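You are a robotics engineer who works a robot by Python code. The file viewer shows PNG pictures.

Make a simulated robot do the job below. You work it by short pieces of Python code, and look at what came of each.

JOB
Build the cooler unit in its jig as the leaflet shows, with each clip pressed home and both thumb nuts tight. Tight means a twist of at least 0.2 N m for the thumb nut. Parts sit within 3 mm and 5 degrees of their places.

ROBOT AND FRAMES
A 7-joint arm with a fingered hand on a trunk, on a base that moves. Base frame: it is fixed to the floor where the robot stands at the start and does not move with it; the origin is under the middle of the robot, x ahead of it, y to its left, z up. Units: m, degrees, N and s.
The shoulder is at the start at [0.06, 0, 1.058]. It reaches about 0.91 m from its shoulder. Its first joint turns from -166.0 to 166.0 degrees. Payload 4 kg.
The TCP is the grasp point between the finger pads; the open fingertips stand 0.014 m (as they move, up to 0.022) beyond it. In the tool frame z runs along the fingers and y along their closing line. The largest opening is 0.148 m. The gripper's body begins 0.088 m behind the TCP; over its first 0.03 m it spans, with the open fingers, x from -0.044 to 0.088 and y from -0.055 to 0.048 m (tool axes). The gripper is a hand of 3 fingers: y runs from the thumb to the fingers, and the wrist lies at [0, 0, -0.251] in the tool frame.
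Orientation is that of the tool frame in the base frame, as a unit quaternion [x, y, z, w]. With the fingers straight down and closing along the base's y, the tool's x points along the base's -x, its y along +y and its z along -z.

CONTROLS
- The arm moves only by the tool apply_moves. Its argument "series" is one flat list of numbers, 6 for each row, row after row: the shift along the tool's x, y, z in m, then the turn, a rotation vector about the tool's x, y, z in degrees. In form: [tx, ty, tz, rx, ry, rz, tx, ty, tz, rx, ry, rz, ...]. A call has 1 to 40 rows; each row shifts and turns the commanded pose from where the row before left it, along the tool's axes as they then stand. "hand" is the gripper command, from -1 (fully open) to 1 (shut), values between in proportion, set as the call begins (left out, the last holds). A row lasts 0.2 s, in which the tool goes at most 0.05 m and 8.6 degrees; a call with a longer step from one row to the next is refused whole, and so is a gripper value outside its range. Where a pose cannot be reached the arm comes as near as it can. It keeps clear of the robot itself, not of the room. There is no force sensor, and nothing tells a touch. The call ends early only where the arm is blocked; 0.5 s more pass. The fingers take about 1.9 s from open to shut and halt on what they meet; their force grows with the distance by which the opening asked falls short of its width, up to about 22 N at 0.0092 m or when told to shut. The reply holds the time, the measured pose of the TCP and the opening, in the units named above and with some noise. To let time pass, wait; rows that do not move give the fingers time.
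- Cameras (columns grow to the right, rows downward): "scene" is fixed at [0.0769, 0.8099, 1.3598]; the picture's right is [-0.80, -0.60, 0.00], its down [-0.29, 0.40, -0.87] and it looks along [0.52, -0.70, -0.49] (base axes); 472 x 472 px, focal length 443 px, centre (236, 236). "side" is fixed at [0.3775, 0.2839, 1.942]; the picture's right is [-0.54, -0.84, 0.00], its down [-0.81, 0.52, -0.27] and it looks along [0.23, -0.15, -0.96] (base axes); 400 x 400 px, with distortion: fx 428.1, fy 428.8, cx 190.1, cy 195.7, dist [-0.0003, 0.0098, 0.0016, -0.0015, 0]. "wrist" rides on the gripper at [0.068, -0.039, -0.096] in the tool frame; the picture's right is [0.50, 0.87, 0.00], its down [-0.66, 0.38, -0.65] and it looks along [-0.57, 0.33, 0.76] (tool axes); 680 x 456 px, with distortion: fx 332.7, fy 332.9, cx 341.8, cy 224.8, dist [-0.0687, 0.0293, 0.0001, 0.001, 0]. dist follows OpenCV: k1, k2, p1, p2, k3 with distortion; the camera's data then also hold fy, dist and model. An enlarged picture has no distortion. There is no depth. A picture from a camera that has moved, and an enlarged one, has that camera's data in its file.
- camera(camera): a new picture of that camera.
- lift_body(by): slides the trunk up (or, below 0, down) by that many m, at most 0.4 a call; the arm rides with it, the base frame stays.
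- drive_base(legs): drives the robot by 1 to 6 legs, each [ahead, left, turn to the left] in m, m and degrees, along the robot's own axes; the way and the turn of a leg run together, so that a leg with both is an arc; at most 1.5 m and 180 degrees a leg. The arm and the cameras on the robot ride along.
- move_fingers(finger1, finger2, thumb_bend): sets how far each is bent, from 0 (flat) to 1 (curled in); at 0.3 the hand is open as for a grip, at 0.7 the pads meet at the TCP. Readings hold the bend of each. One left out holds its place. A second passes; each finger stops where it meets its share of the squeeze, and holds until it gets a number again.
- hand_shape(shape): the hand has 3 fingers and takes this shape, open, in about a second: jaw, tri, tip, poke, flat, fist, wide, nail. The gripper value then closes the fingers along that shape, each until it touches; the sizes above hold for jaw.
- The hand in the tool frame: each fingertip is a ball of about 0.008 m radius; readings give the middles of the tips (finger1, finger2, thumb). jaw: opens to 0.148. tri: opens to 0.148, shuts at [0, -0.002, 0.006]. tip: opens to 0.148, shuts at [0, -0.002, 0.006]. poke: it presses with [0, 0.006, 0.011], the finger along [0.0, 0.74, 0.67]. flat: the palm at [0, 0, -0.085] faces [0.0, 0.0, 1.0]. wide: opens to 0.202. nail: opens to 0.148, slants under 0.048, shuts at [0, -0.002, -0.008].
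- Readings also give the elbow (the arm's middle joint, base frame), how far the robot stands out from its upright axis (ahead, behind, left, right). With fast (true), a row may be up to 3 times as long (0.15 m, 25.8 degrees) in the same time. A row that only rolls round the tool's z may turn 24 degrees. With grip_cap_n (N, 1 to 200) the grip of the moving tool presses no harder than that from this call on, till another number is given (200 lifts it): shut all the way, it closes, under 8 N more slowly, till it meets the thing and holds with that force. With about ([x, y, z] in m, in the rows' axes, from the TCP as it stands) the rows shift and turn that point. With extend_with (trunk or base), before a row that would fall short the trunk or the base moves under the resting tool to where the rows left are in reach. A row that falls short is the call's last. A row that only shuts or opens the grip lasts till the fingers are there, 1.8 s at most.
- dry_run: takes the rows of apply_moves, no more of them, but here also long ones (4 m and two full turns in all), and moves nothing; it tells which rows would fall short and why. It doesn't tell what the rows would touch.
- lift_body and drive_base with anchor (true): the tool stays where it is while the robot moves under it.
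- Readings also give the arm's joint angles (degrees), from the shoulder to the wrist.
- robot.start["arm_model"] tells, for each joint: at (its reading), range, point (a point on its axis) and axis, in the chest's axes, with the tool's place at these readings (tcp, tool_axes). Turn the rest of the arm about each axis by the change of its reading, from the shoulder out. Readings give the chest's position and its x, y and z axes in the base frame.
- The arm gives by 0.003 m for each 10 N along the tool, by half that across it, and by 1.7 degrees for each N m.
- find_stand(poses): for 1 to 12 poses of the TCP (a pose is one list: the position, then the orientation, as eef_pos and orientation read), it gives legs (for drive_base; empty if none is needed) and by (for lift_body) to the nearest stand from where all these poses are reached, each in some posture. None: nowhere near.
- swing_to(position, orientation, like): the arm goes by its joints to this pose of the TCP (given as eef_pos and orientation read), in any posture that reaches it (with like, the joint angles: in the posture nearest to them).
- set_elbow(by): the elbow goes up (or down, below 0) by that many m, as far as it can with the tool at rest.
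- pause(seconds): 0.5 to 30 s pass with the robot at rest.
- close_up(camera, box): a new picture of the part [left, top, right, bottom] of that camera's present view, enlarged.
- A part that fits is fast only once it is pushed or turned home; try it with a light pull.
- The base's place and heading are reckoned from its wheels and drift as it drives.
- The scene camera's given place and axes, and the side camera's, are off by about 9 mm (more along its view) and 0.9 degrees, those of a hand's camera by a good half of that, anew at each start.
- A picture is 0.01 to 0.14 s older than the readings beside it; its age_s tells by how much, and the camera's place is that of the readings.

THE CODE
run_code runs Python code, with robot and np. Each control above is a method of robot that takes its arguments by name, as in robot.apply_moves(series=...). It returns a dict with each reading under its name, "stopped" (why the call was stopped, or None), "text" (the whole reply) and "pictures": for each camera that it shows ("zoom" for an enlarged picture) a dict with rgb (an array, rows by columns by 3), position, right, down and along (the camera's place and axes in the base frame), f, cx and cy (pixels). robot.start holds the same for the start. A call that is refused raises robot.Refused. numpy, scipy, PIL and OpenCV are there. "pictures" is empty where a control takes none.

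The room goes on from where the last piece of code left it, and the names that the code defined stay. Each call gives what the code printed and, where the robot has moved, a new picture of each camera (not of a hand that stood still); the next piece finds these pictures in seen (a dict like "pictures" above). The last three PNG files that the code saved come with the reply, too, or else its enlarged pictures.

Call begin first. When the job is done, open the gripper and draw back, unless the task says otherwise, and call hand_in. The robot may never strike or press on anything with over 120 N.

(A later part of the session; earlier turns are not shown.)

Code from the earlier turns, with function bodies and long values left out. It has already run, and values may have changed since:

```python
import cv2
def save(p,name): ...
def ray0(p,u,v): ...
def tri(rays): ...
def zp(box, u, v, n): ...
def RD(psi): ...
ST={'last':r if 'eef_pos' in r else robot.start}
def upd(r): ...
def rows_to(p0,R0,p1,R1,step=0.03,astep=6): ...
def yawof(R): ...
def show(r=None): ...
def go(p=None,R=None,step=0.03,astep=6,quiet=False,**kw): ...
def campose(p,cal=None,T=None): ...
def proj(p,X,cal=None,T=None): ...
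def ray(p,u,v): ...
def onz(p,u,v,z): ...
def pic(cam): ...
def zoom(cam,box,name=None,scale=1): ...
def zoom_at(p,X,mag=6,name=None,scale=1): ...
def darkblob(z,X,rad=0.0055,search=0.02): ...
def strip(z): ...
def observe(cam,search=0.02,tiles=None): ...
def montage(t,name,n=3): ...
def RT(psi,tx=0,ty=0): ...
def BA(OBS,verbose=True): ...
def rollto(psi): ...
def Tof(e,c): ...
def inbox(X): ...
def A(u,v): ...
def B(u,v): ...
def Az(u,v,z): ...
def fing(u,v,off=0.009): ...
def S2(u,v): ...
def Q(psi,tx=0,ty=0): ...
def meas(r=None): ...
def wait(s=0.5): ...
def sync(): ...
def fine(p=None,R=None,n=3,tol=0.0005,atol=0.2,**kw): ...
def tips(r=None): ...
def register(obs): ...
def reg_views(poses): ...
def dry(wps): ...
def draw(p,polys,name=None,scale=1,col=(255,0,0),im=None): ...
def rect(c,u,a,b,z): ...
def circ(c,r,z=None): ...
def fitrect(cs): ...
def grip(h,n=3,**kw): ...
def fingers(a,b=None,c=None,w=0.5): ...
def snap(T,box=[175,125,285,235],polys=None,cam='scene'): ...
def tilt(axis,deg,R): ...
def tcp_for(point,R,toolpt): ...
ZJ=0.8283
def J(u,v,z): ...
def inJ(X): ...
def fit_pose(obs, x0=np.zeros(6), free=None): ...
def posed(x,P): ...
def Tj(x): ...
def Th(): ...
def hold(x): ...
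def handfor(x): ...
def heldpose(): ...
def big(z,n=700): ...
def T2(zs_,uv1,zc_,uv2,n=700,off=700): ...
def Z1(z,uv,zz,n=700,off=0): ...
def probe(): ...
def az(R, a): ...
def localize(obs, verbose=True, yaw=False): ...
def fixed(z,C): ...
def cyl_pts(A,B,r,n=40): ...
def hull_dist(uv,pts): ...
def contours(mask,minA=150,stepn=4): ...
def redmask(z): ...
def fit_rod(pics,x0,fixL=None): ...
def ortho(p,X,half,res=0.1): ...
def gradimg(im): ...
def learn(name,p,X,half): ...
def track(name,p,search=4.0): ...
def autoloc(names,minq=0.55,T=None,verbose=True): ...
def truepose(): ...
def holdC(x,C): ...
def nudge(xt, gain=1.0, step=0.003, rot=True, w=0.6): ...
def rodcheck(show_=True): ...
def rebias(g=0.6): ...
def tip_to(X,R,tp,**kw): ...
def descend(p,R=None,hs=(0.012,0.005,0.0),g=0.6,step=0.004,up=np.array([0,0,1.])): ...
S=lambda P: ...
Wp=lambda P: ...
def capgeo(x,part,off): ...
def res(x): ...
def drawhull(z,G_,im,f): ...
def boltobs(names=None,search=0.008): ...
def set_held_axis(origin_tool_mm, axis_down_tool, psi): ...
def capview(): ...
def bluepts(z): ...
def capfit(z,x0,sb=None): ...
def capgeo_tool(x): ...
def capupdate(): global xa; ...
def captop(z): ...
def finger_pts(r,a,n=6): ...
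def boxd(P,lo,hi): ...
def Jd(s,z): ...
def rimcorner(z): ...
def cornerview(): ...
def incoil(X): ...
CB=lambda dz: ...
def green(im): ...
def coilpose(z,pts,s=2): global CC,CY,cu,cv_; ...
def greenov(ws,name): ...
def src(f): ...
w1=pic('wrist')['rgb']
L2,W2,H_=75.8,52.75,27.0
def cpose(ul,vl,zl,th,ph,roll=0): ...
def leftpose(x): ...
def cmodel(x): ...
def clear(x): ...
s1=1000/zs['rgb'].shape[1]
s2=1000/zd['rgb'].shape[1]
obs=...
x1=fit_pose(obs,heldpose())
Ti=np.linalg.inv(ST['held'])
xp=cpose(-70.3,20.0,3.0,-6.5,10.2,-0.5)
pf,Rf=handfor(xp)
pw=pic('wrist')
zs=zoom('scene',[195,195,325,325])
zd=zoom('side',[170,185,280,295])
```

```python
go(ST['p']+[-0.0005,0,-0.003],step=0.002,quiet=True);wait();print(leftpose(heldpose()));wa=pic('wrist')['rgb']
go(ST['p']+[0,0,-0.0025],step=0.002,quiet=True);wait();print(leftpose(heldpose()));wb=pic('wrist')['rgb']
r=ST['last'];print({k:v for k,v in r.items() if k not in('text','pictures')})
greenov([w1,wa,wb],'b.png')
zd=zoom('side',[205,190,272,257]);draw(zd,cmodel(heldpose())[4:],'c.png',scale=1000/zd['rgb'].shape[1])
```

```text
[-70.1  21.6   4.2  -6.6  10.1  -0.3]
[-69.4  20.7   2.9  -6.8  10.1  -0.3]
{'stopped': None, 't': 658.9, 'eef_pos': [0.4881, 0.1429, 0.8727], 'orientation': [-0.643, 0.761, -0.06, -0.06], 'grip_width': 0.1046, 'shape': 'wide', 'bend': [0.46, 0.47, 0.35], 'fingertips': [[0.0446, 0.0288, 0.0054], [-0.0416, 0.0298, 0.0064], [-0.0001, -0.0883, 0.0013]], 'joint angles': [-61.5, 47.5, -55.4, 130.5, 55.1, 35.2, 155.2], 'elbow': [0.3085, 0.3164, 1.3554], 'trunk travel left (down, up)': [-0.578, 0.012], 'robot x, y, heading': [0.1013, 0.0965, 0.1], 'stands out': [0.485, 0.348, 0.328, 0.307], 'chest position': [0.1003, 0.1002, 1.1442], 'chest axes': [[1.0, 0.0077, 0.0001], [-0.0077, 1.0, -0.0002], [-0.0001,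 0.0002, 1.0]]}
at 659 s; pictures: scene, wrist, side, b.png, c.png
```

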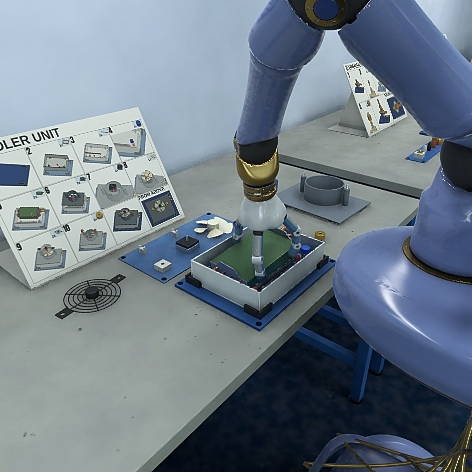

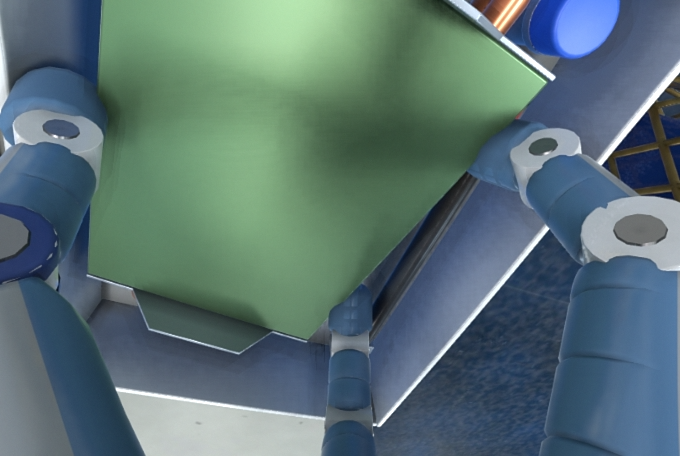

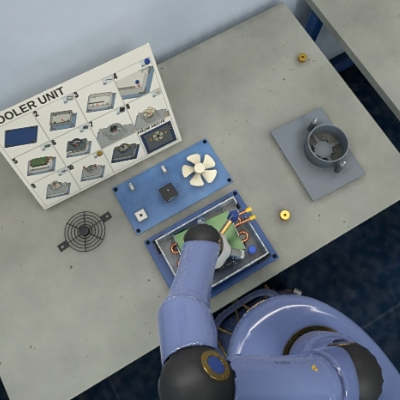

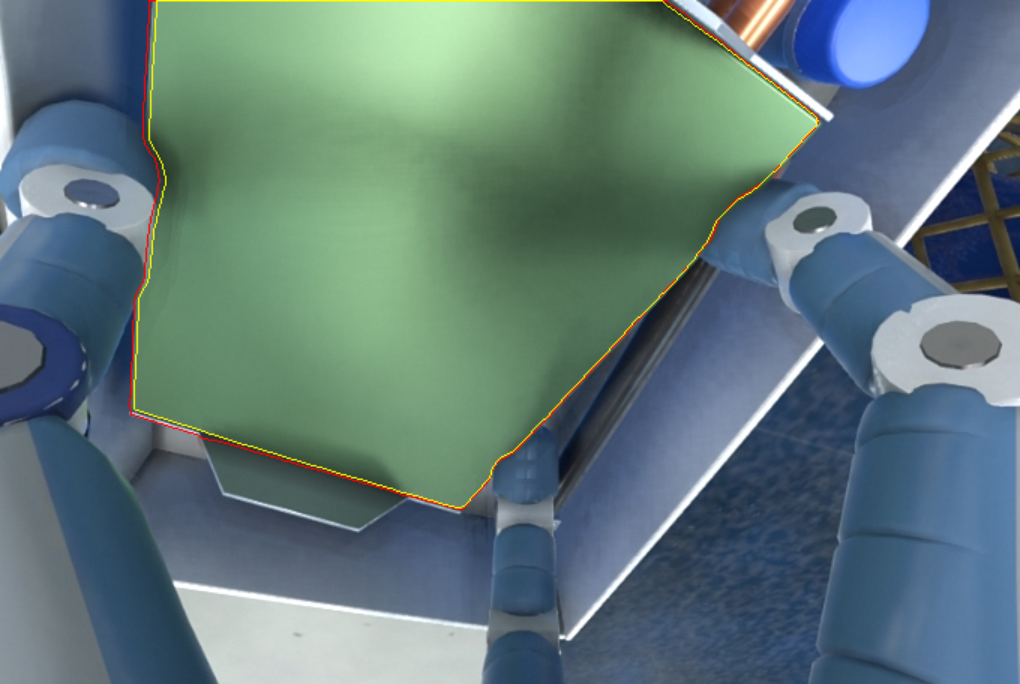

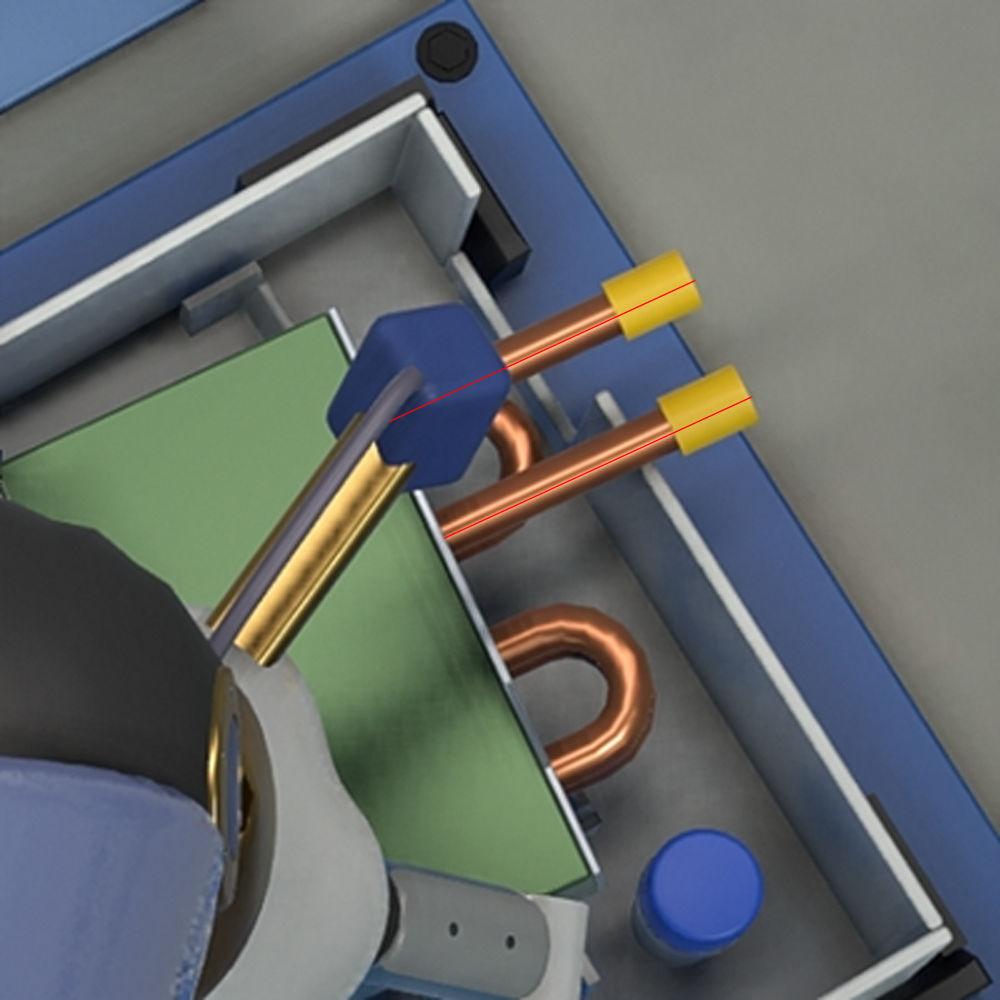

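```python
fingers(0.45,0.46,0.31);print(ST['last']['bend']);wc=pic('wrist')['rgb']
greenov([wb,wc],'b.png')
```

```text
f [0.45 0.46 0.31] r [53.9 51.8 91.4] tips [[46.1, 27.9, 6.1], [-42.9, 29.0, 6.8], [0.5, -91.4, 1.3]]
[0.45, 0.46, 0.3]
at 661 s; pictures: scene, wrist, side, b.png
```

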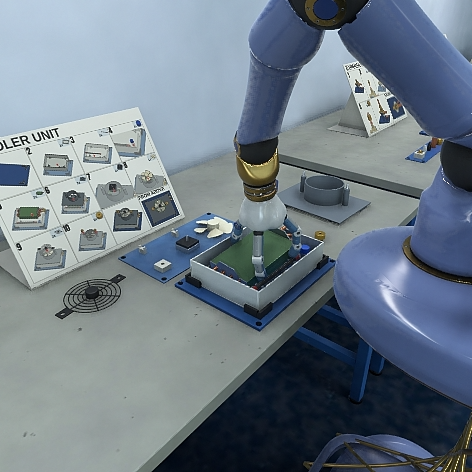

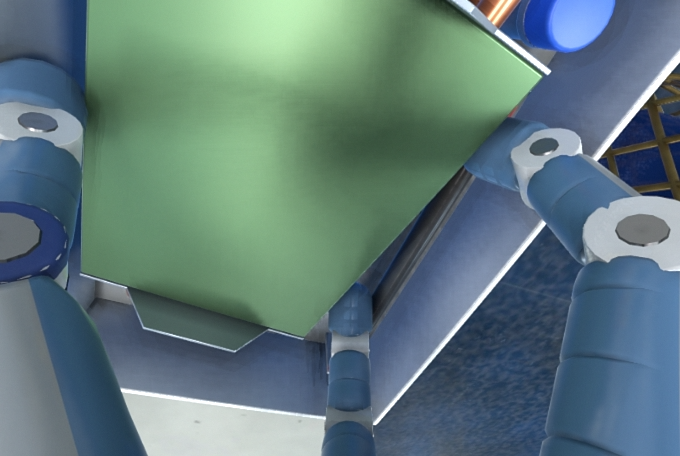

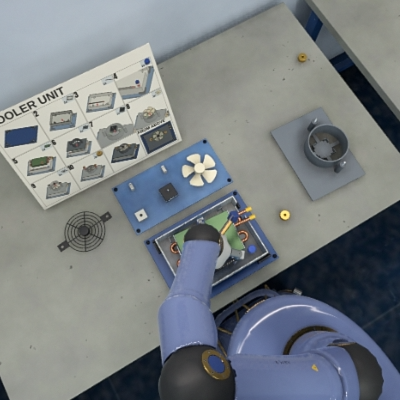

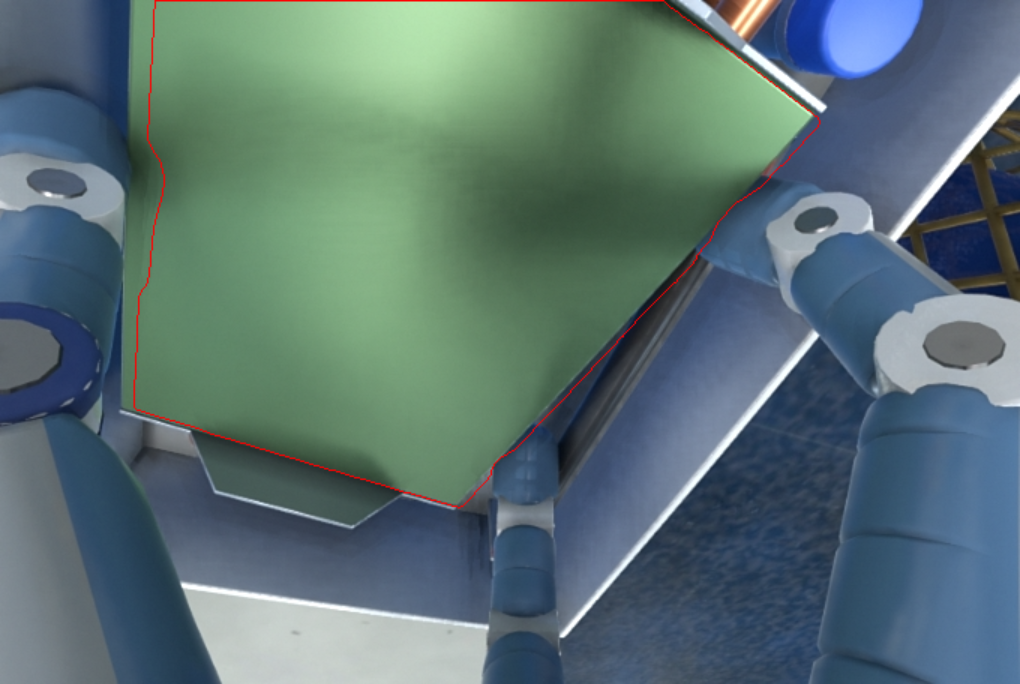

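```python
fingers(0.42,0.435,np.nan);print(ST['last']['bend']);wd=pic('wrist')['rgb']
T=[];snap(T,[195,195,325,325])
go(ST['p']+[0,0,0.006],step=0.002,quiet=True);wait();snap(T,[195,195,325,325])
print((np.array(ST['last']['fingertips'])*1000).round(1).tolist())
montage(T,'a.png',2);greenov([wc,wd,pic('wrist')['rgb']],'b.png')
zd=zoom('side',[205,190,272,257]);save(big(zd,800),'c.png')
```

```text
f [0.42  0.435   nan] r [58.2 62.2 90.6] tips [[50.0, 29.8, 7.8], [-53.4, 31.8, 5.7], [-0.6, -90.6, 3.3]]
[0.43, 0.41, 0.3]
[[50.7, 31.0, 6.3], [-52.2, 31.1, 6.1], [-0.6, -93.7, -0.4]]
at 664 s; pictures: scene, wrist, side, a.png, b.png, c.png
```

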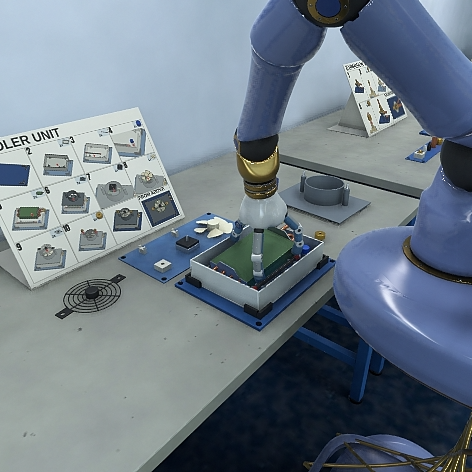

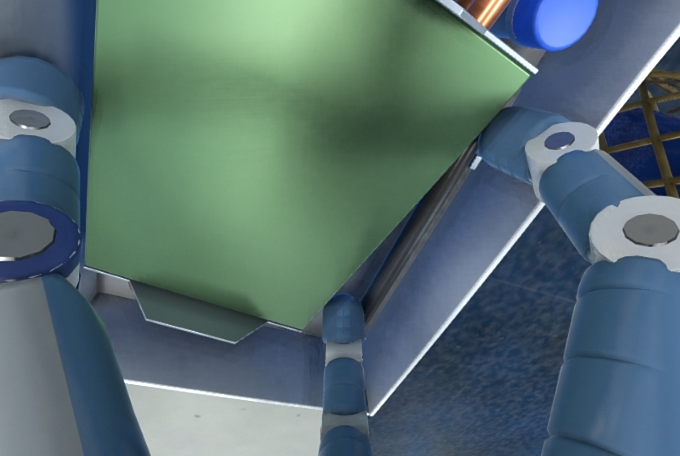

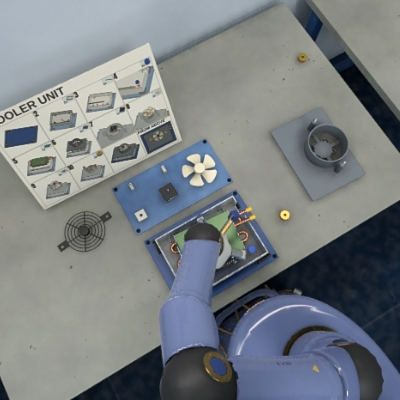

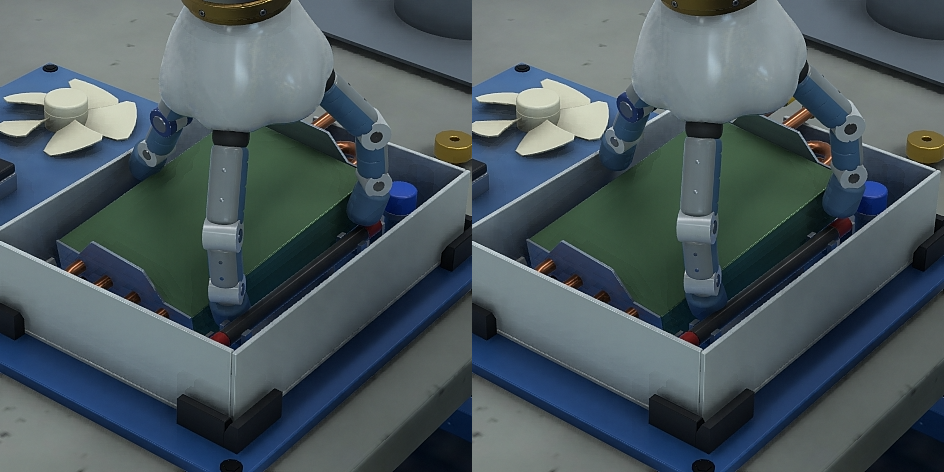

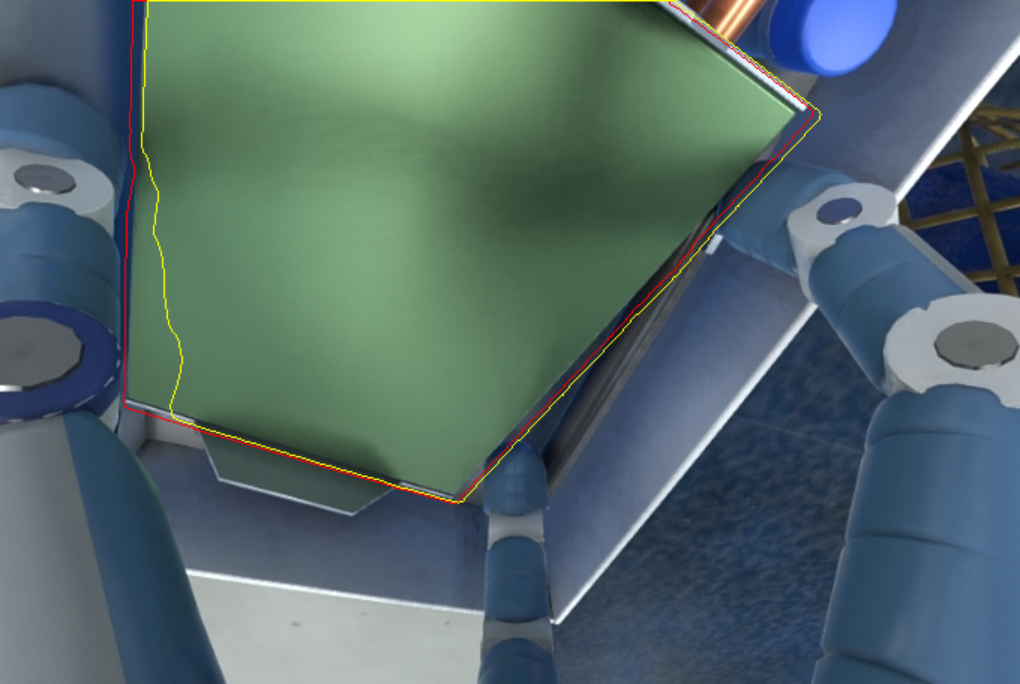

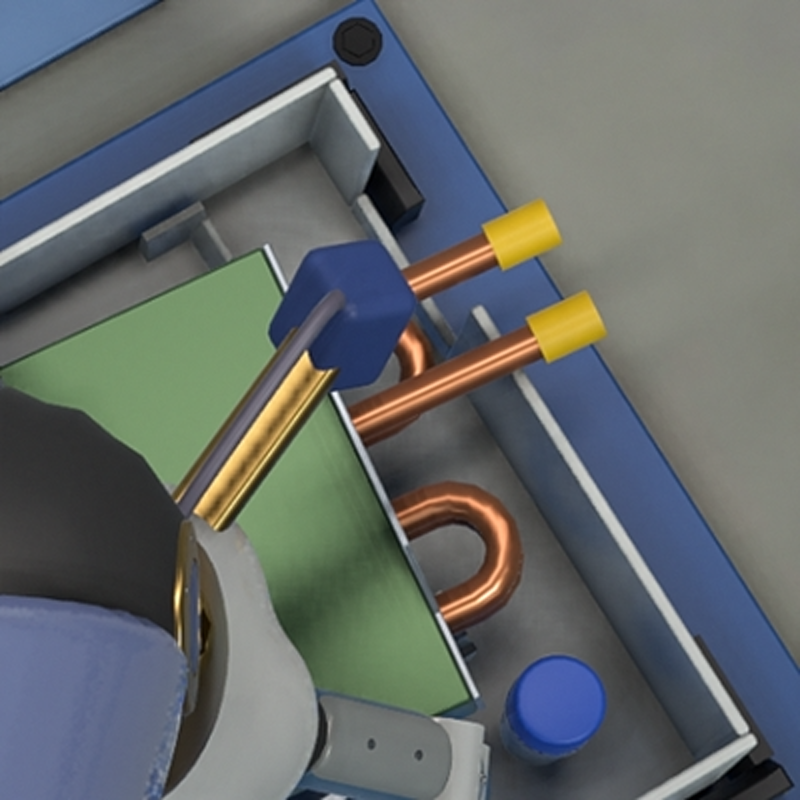

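```python
go(ST['p']+[0,0,0.014],step=0.003,quiet=True);go(ST['p']+[0,0,0.07],step=0.015,quiet=True)
go([0.50,0.05,1.02],-240,astep=8,quiet=True);r=upd(robot.hand_shape(shape='jaw'))
go([0.50,-0.08,1.02],-184,astep=8);wait()
zd=zoom('side',[160,190,270,300]);zs=zoom('scene',[195,195,325,325])
xe=heldpose() if False else cpose(-69.4,22,2.9,-6.8,10.1,-0.3)
draw(zd,cmodel(xe)[:1],'a.png',scale=1000/zd['rgb'].shape[1]);draw(zs,cmodel(xe)[:1],'b.png',scale=1000/zs['rgb'].shape[1])
```

```text
t 671.4 pos [ 0.4983 -0.0818  1.0217] yaw 175.9 err mm [-1.7 -1.8  1.7] deg [ 0.1  0.3 -0.1] w 0.148 q [-17.5, 21.8, -54.6, 117.6, 22.6, 52.1, 45.0]
at 672 s; pictures: scene, wrist, side, a.png, b.png
```

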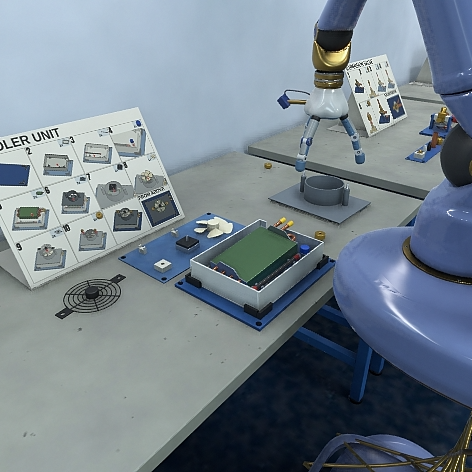

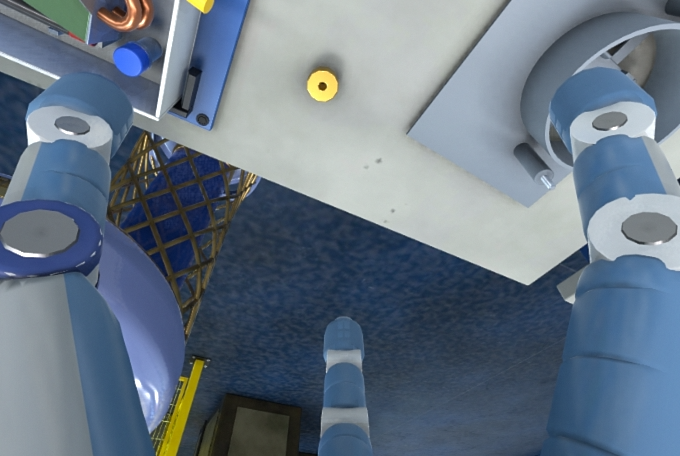

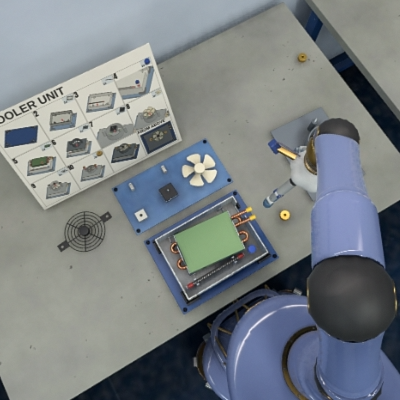

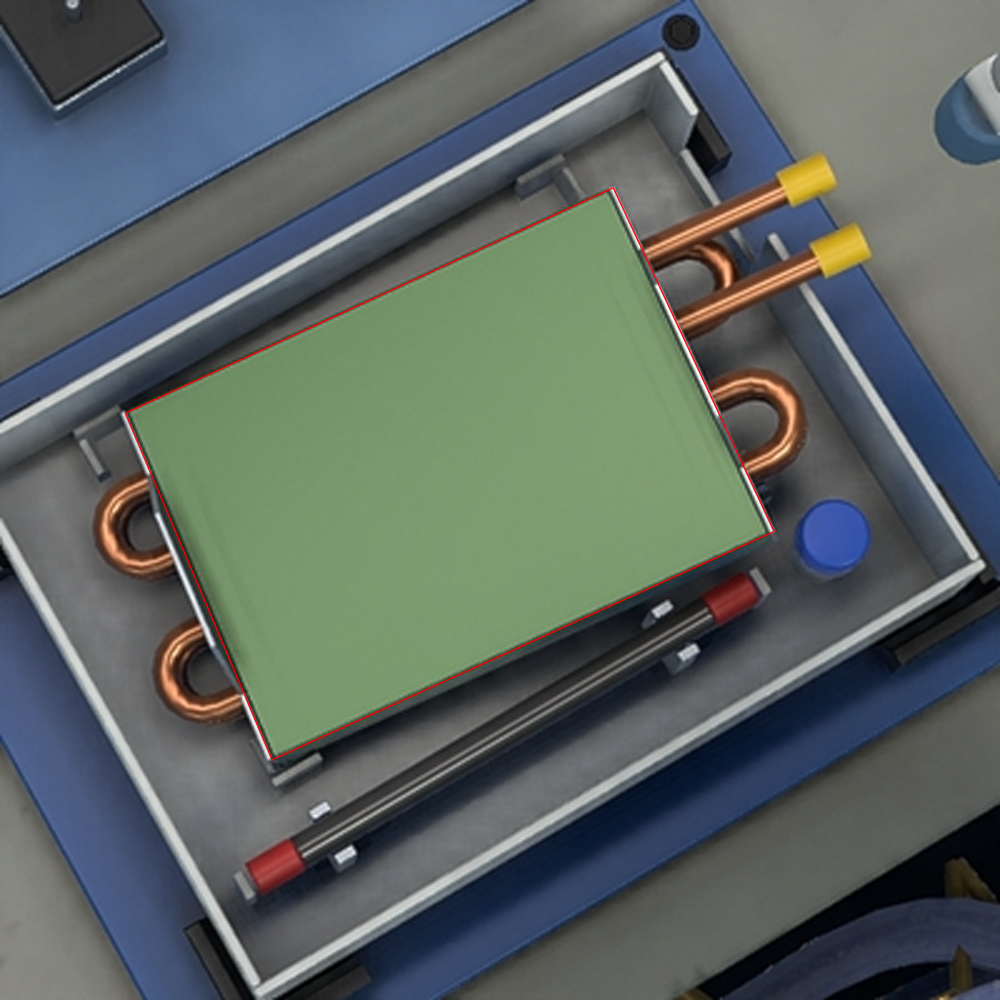

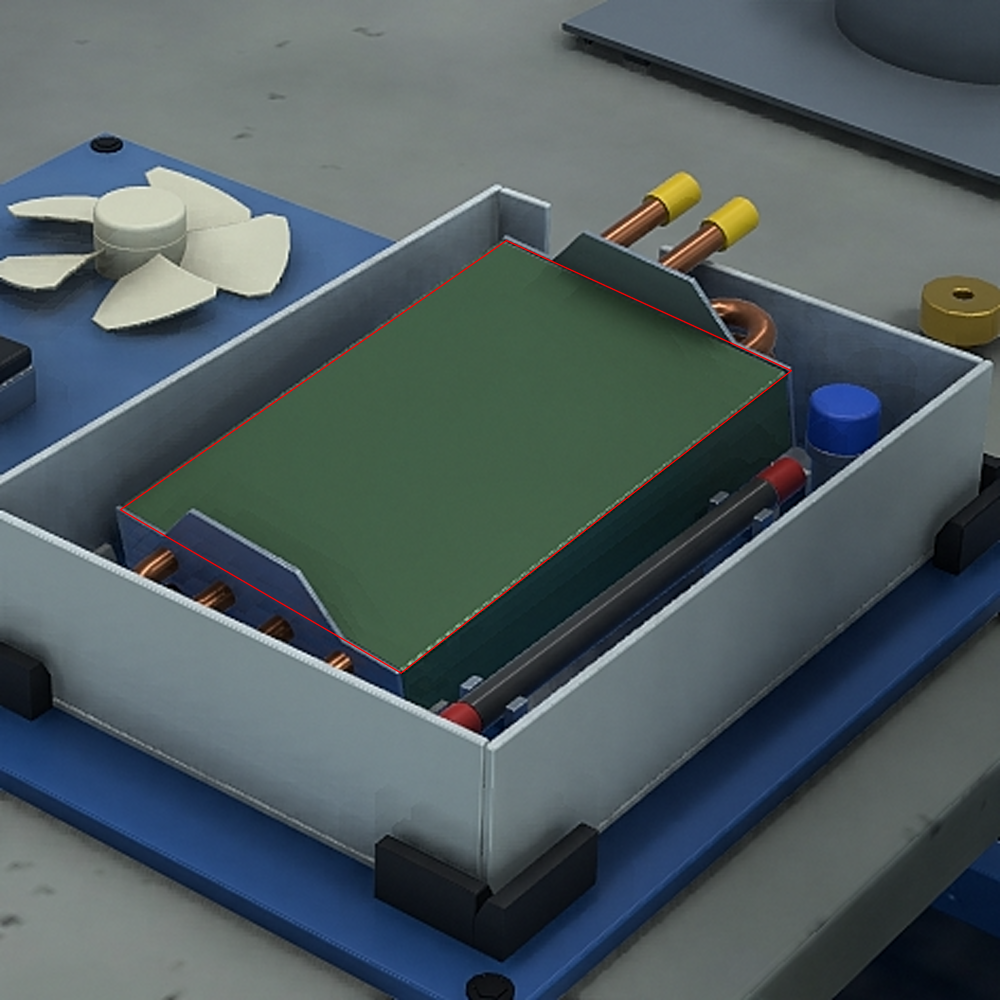

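```python
s1=1000/zs['rgb'].shape[1];s2=1000/zd['rgb'].shape[1]
obs=[(zs,s1,(-L2,W2,H_),(116,510)),(zs,s1,(-L2,-W2,H_),(400,675)),(zs,s1,(L2,-W2,H_),(791,369)),(zs,s1,(L2,W2,H_),(507,235)),
(zs,s1,(-75.2,20,42.5),(192,510)),(zs,s1,(-75.2,-20,42.5),(298,568)),(zs,s1,(75.2,-20,42.5),(694,279)),(zs,s1,(75.2,20,42.5),(586,233)),
(zd,s2,(L2,W2,H_),(616,187)),(zd,s2,(L2,-W2,H_),(774,531)),(zd,s2,(-L2,W2,H_),(121,412)),(zd,s2,(-L2,-W2,H_),(267,759))]
xe=fit_pose(obs,xe);print(leftpose(xe))
oh=[(zd,s2,(115,84.5,51.6),(662,51)),(zd,s2,(115,-84.5,51.6),(987,567)),(zs,s1,(115,84.5,51.6),(498,184)),(zs,s1,(115,-84.5,51.6),(994,362)),(zs,s1,(-115,-84.5,51.6),(488,748))]
xh=fit_pose(oh,np.zeros(6),free=[0,1,2,5])
for n,uv in dict(FL=(74,432),NL=(273,785),FR=(562,155),FLv=(104,478),NLu=(321,759),FRu=(516,181)).items(): print(n,inJ(onz(zd,uv[0]/s2,uv[1]/s2,ZJ+0.0145)))
for n,uv in dict(notchN=(772,235),notchF=(695,115)).items(): print(n,inJ(onz(zd,uv[0]/s2,uv[1]/s2,ZJ+0.0516)))
print('tab',[inJ(P) for P in posed(xe,[(75,0,42.5),(75,0,37)])])
```

```text
pose [  4.4   13.37  17.17  -0.78 -10.55  -7.15] res [ 0.7 -0.7 -0.7 -0.6 -0.1 -0.3 -0.1  0.3  0.3 -0.1  0.4  0.8 -0.3  0.5 -0.4 -0.4 -0.8  0.2 -0.5  0.6  0.9 -0.3  0.5 -0.1]
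[-69.5  22.7   3.3  -7.2  10.6  -0.1]
pose [-1.19  1.08  0.57  0.    0.   -0.26] res [ 0.3  0.2 -0.6 -0.2  0.2 -0.2 -0.1 -0.1  0.2  0.1]
FL [-82.3  80.5  14.5]
NL [-82.9 -34.4  14.5]
FR [81.  80.7 14.5]
FLv [-81.4  64.6  14.5]
NLu [-67.7 -34.9  14.5]
FRu [65.4 80.7 14.5]
notchN [112.6  24.2  51.6]
notchF [112.3  64.7  51.6]
tab [array([69.8,  5.2, 72.7]), array([70.8,  5.1, 67.3])]
at 672 s; pictures: none, as the robot has not moved
```

```python
Hc=np.eye(4);Hc[:3,:3]=np.array([[0,1,0],[1,0,0],[0,0,-1.]]);Hc[:3,3]=[0.077,0,0.0428]
ST['held']=np.linalg.inv(Hc)
pt,Rt=handfor(xe);up=-Rt[:,2];print(pt,yawof(Rt))
go(pt+up*0.06,Rt,step=0.03,astep=6,hand=0.47,quiet=True);wait(1.0)
descend(pt,Rt,hs=(0.03,0.016),g=0.7,step=0.008,up=up)
def incoilJ(X,x): 
    return ((np.linalg.inv(Tj(x))@np.r_[X,1])[:3]*1000).round(1)
print([incoilJ(t,xe).tolist() for t in tips()])
pw=pic('wrist');draw(pw,cmodel(xe),'b.png',scale=1.5)
zs=zoom('scene',[235,185,325,275]);draw(zs,cmodel(xe)[3:4],'a.png',scale=2)
```

```text
[0.5085 0.0689 0.9017] 170.59980524911728
t 677.7 pos [0.5079 0.0733 0.9169] yaw 170.4 err mm [-1.1  1.5 -0.5] deg [-0.  -0.1 -0.1] w 0.0389 q [-44.4, 34.5, -48.9, 128.0, 28.1, 32.9, 76.2]
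[[90.2, 23.3, 52.8], [88.8, -24.0, 52.4], [48.3, -0.9, 53.1]]
at 678 s; pictures: scene, wrist, side, b.png, a.png
```

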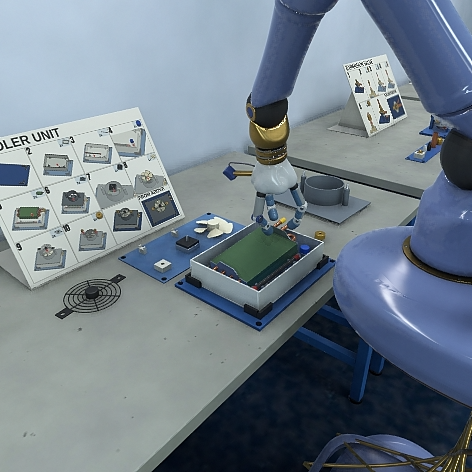

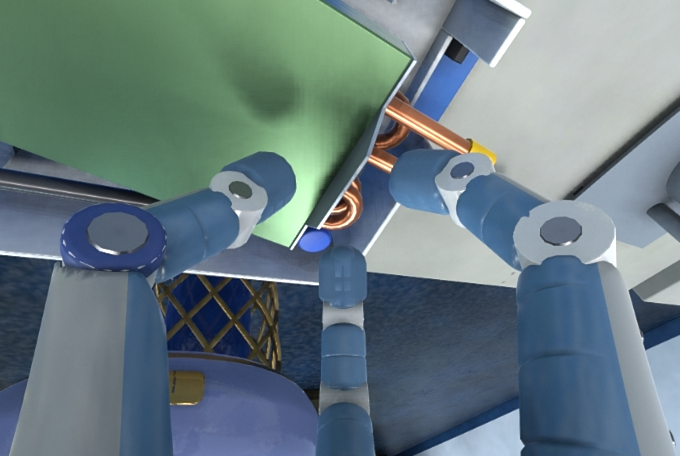

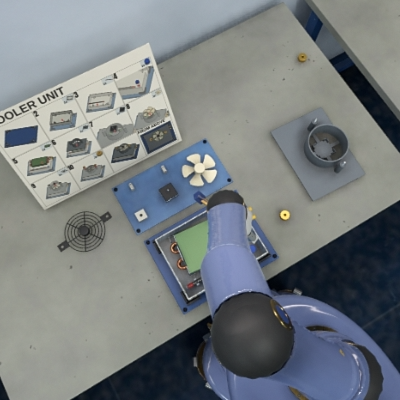

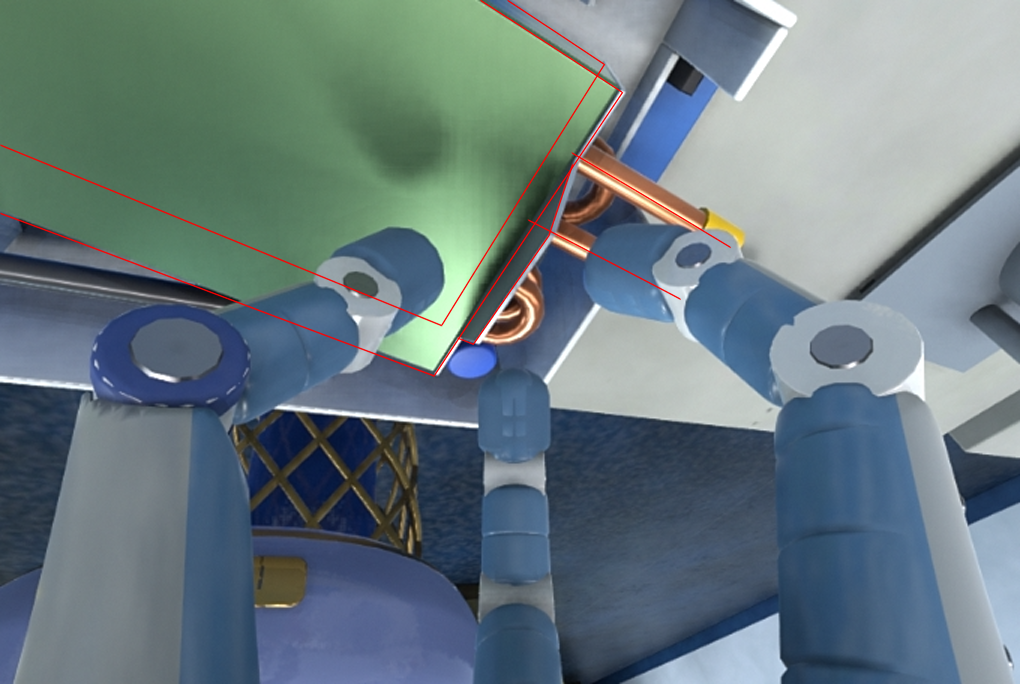

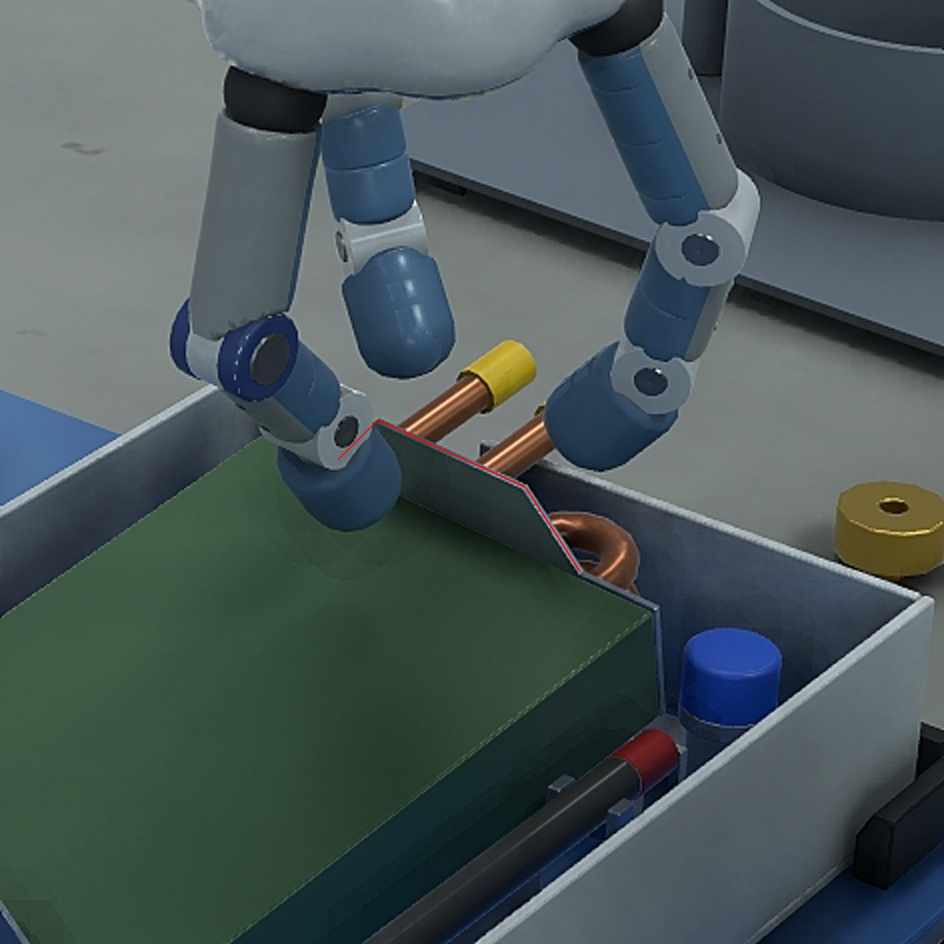

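```python
descend(pt,Rt,hs=(0.007,-0.0003),g=0.6,step=0.004,up=up)
print([incoilJ(t,xe).tolist() for t in tips()])
grip(0.72,3,grip_cap_n=200);print([incoilJ(t,xe).tolist() for t in tips()])
grip(1,3);print([incoilJ(t,xe).tolist() for t in tips()])
pw=pic('wrist');draw(pw,cmodel(xe),'b.png',scale=1.5);w0=pw['rgb']
zs=zoom('scene',[235,185,325,275]);draw(zs,cmodel(xe)[3:4],'a.png',scale=2)
```

```text
t 680.2 pos [0.5084 0.0685 0.902 ] yaw 170.4 err mm [-0.  -0.4  0.6] deg [-0.  -0.1 -0.1] w 0.0389 q [-41.4, 36.2, -46.1, 128.2, 30.1, 30.5, 74.1]
[[92.1, 24.6, 37.3], [90.6, -22.7, 36.9], [50.2, 0.4, 37.6]]
w 0.0211 tips [[15.8, 10.0, 5.3], [-16.0, 10.0, 5.8], [0.0, -17.9, 6.2]]
[[87.5, 15.8, 37.9], [87.5, -16.0, 37.4], [59.6, 0.1, 37.0]]
w 0.0021 tips [[5.1, 4.1, 5.1], [-5.8, 4.6, 4.2], [0.6, -7.9, 5.4]]
[[81.5, 5.1, 37.7], [82.0, -5.8, 38.6], [69.5, 0.7, 37.4]]
at 685 s; pictures: scene, wrist, side, b.png, a.png
```

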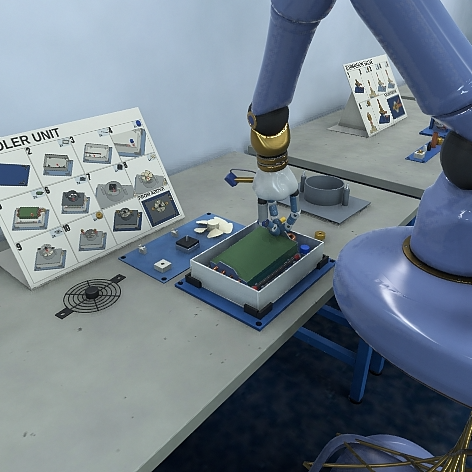

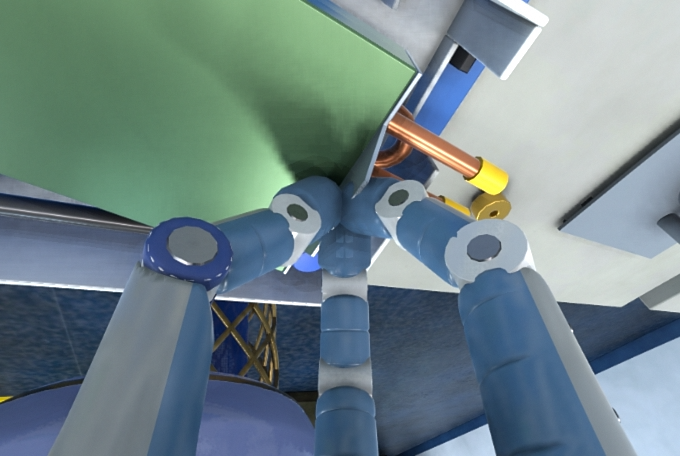

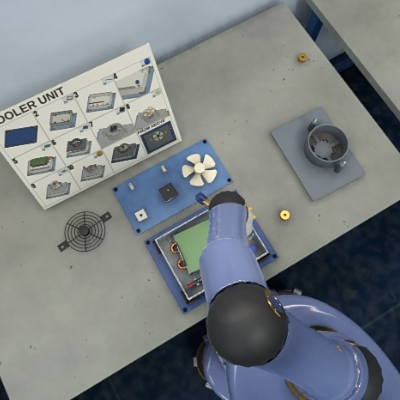

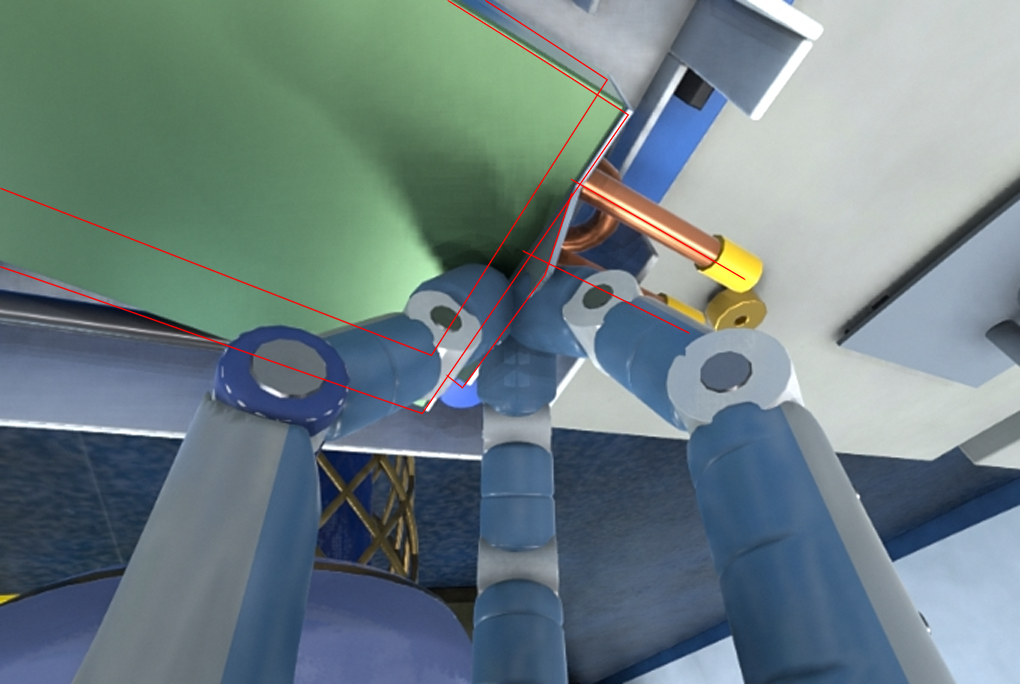

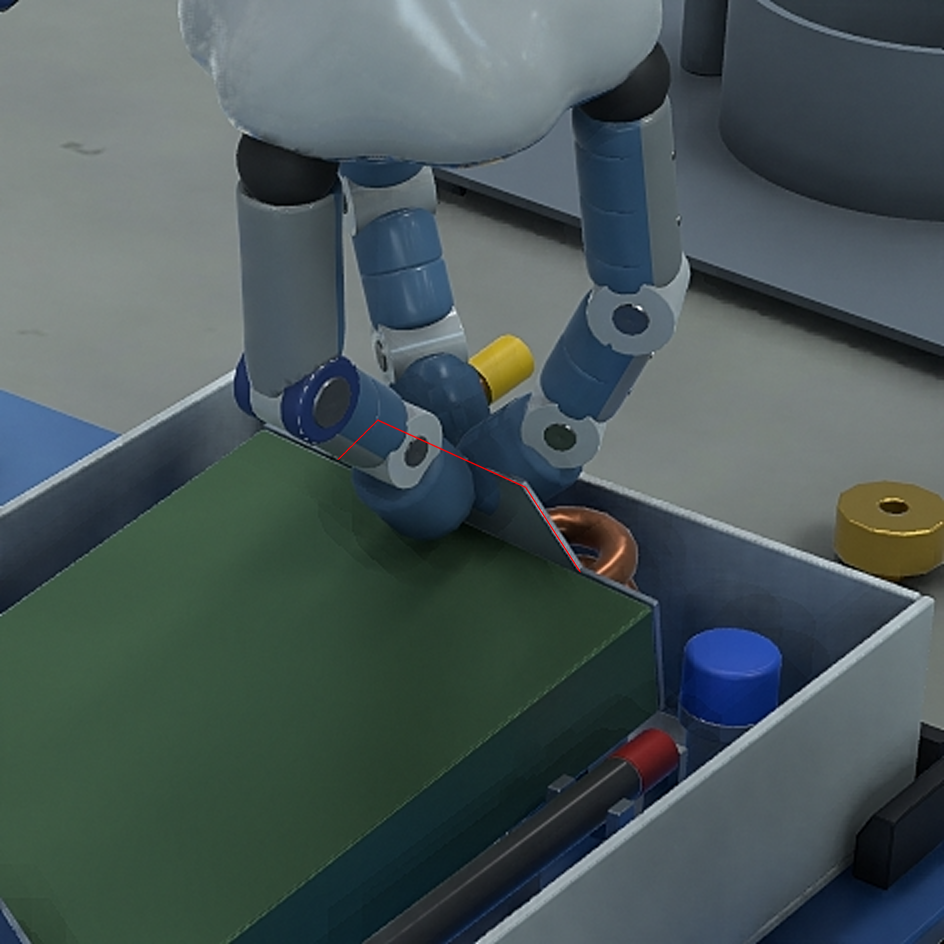

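```python
xe2=cpose(-69.5,22.7,3.3,-7.1,10.9,0);hold(xe2)
def cgo(*a,step=0.003,astep=1.2,g=0.5):
    if g: rebias(g)
    p,R=handfor(cpose(*a));r=go(p,R,step=step,astep=astep,quiet=True);wait();print(leftpose(heldpose()),r['stopped'],ST['last']['grip_width']);return r
T=[]
cgo(-69.5,22.7,3.5,-7.1,12.0,0);snap(T,[195,195,325,325],cmodel(heldpose())[:1]);wa=pic('wrist')['rgb']
cgo(-71.5,22.7,3.5,-3.5,12.0,0);snap(T,[195,195,325,325],cmodel(heldpose())[:1]);wb=pic('wrist')['rgb']
montage(T,'a.png',2);greenov([w0,wa,wb],'b.png')
zd=zoom('side',[160,190,270,300]);draw(zd,cmodel(heldpose())[:1],'c.png',scale=900/zd['rgb'].shape[1])
```

```text
[-70.9  23.1   3.9  -7.   11.6  -0.1] None 0.0021
[-70.   22.4   1.6  -3.6  12.    0.3] None 0.0021
at 688 s; pictures: scene, wrist, side, a.png, b.png, c.png
```

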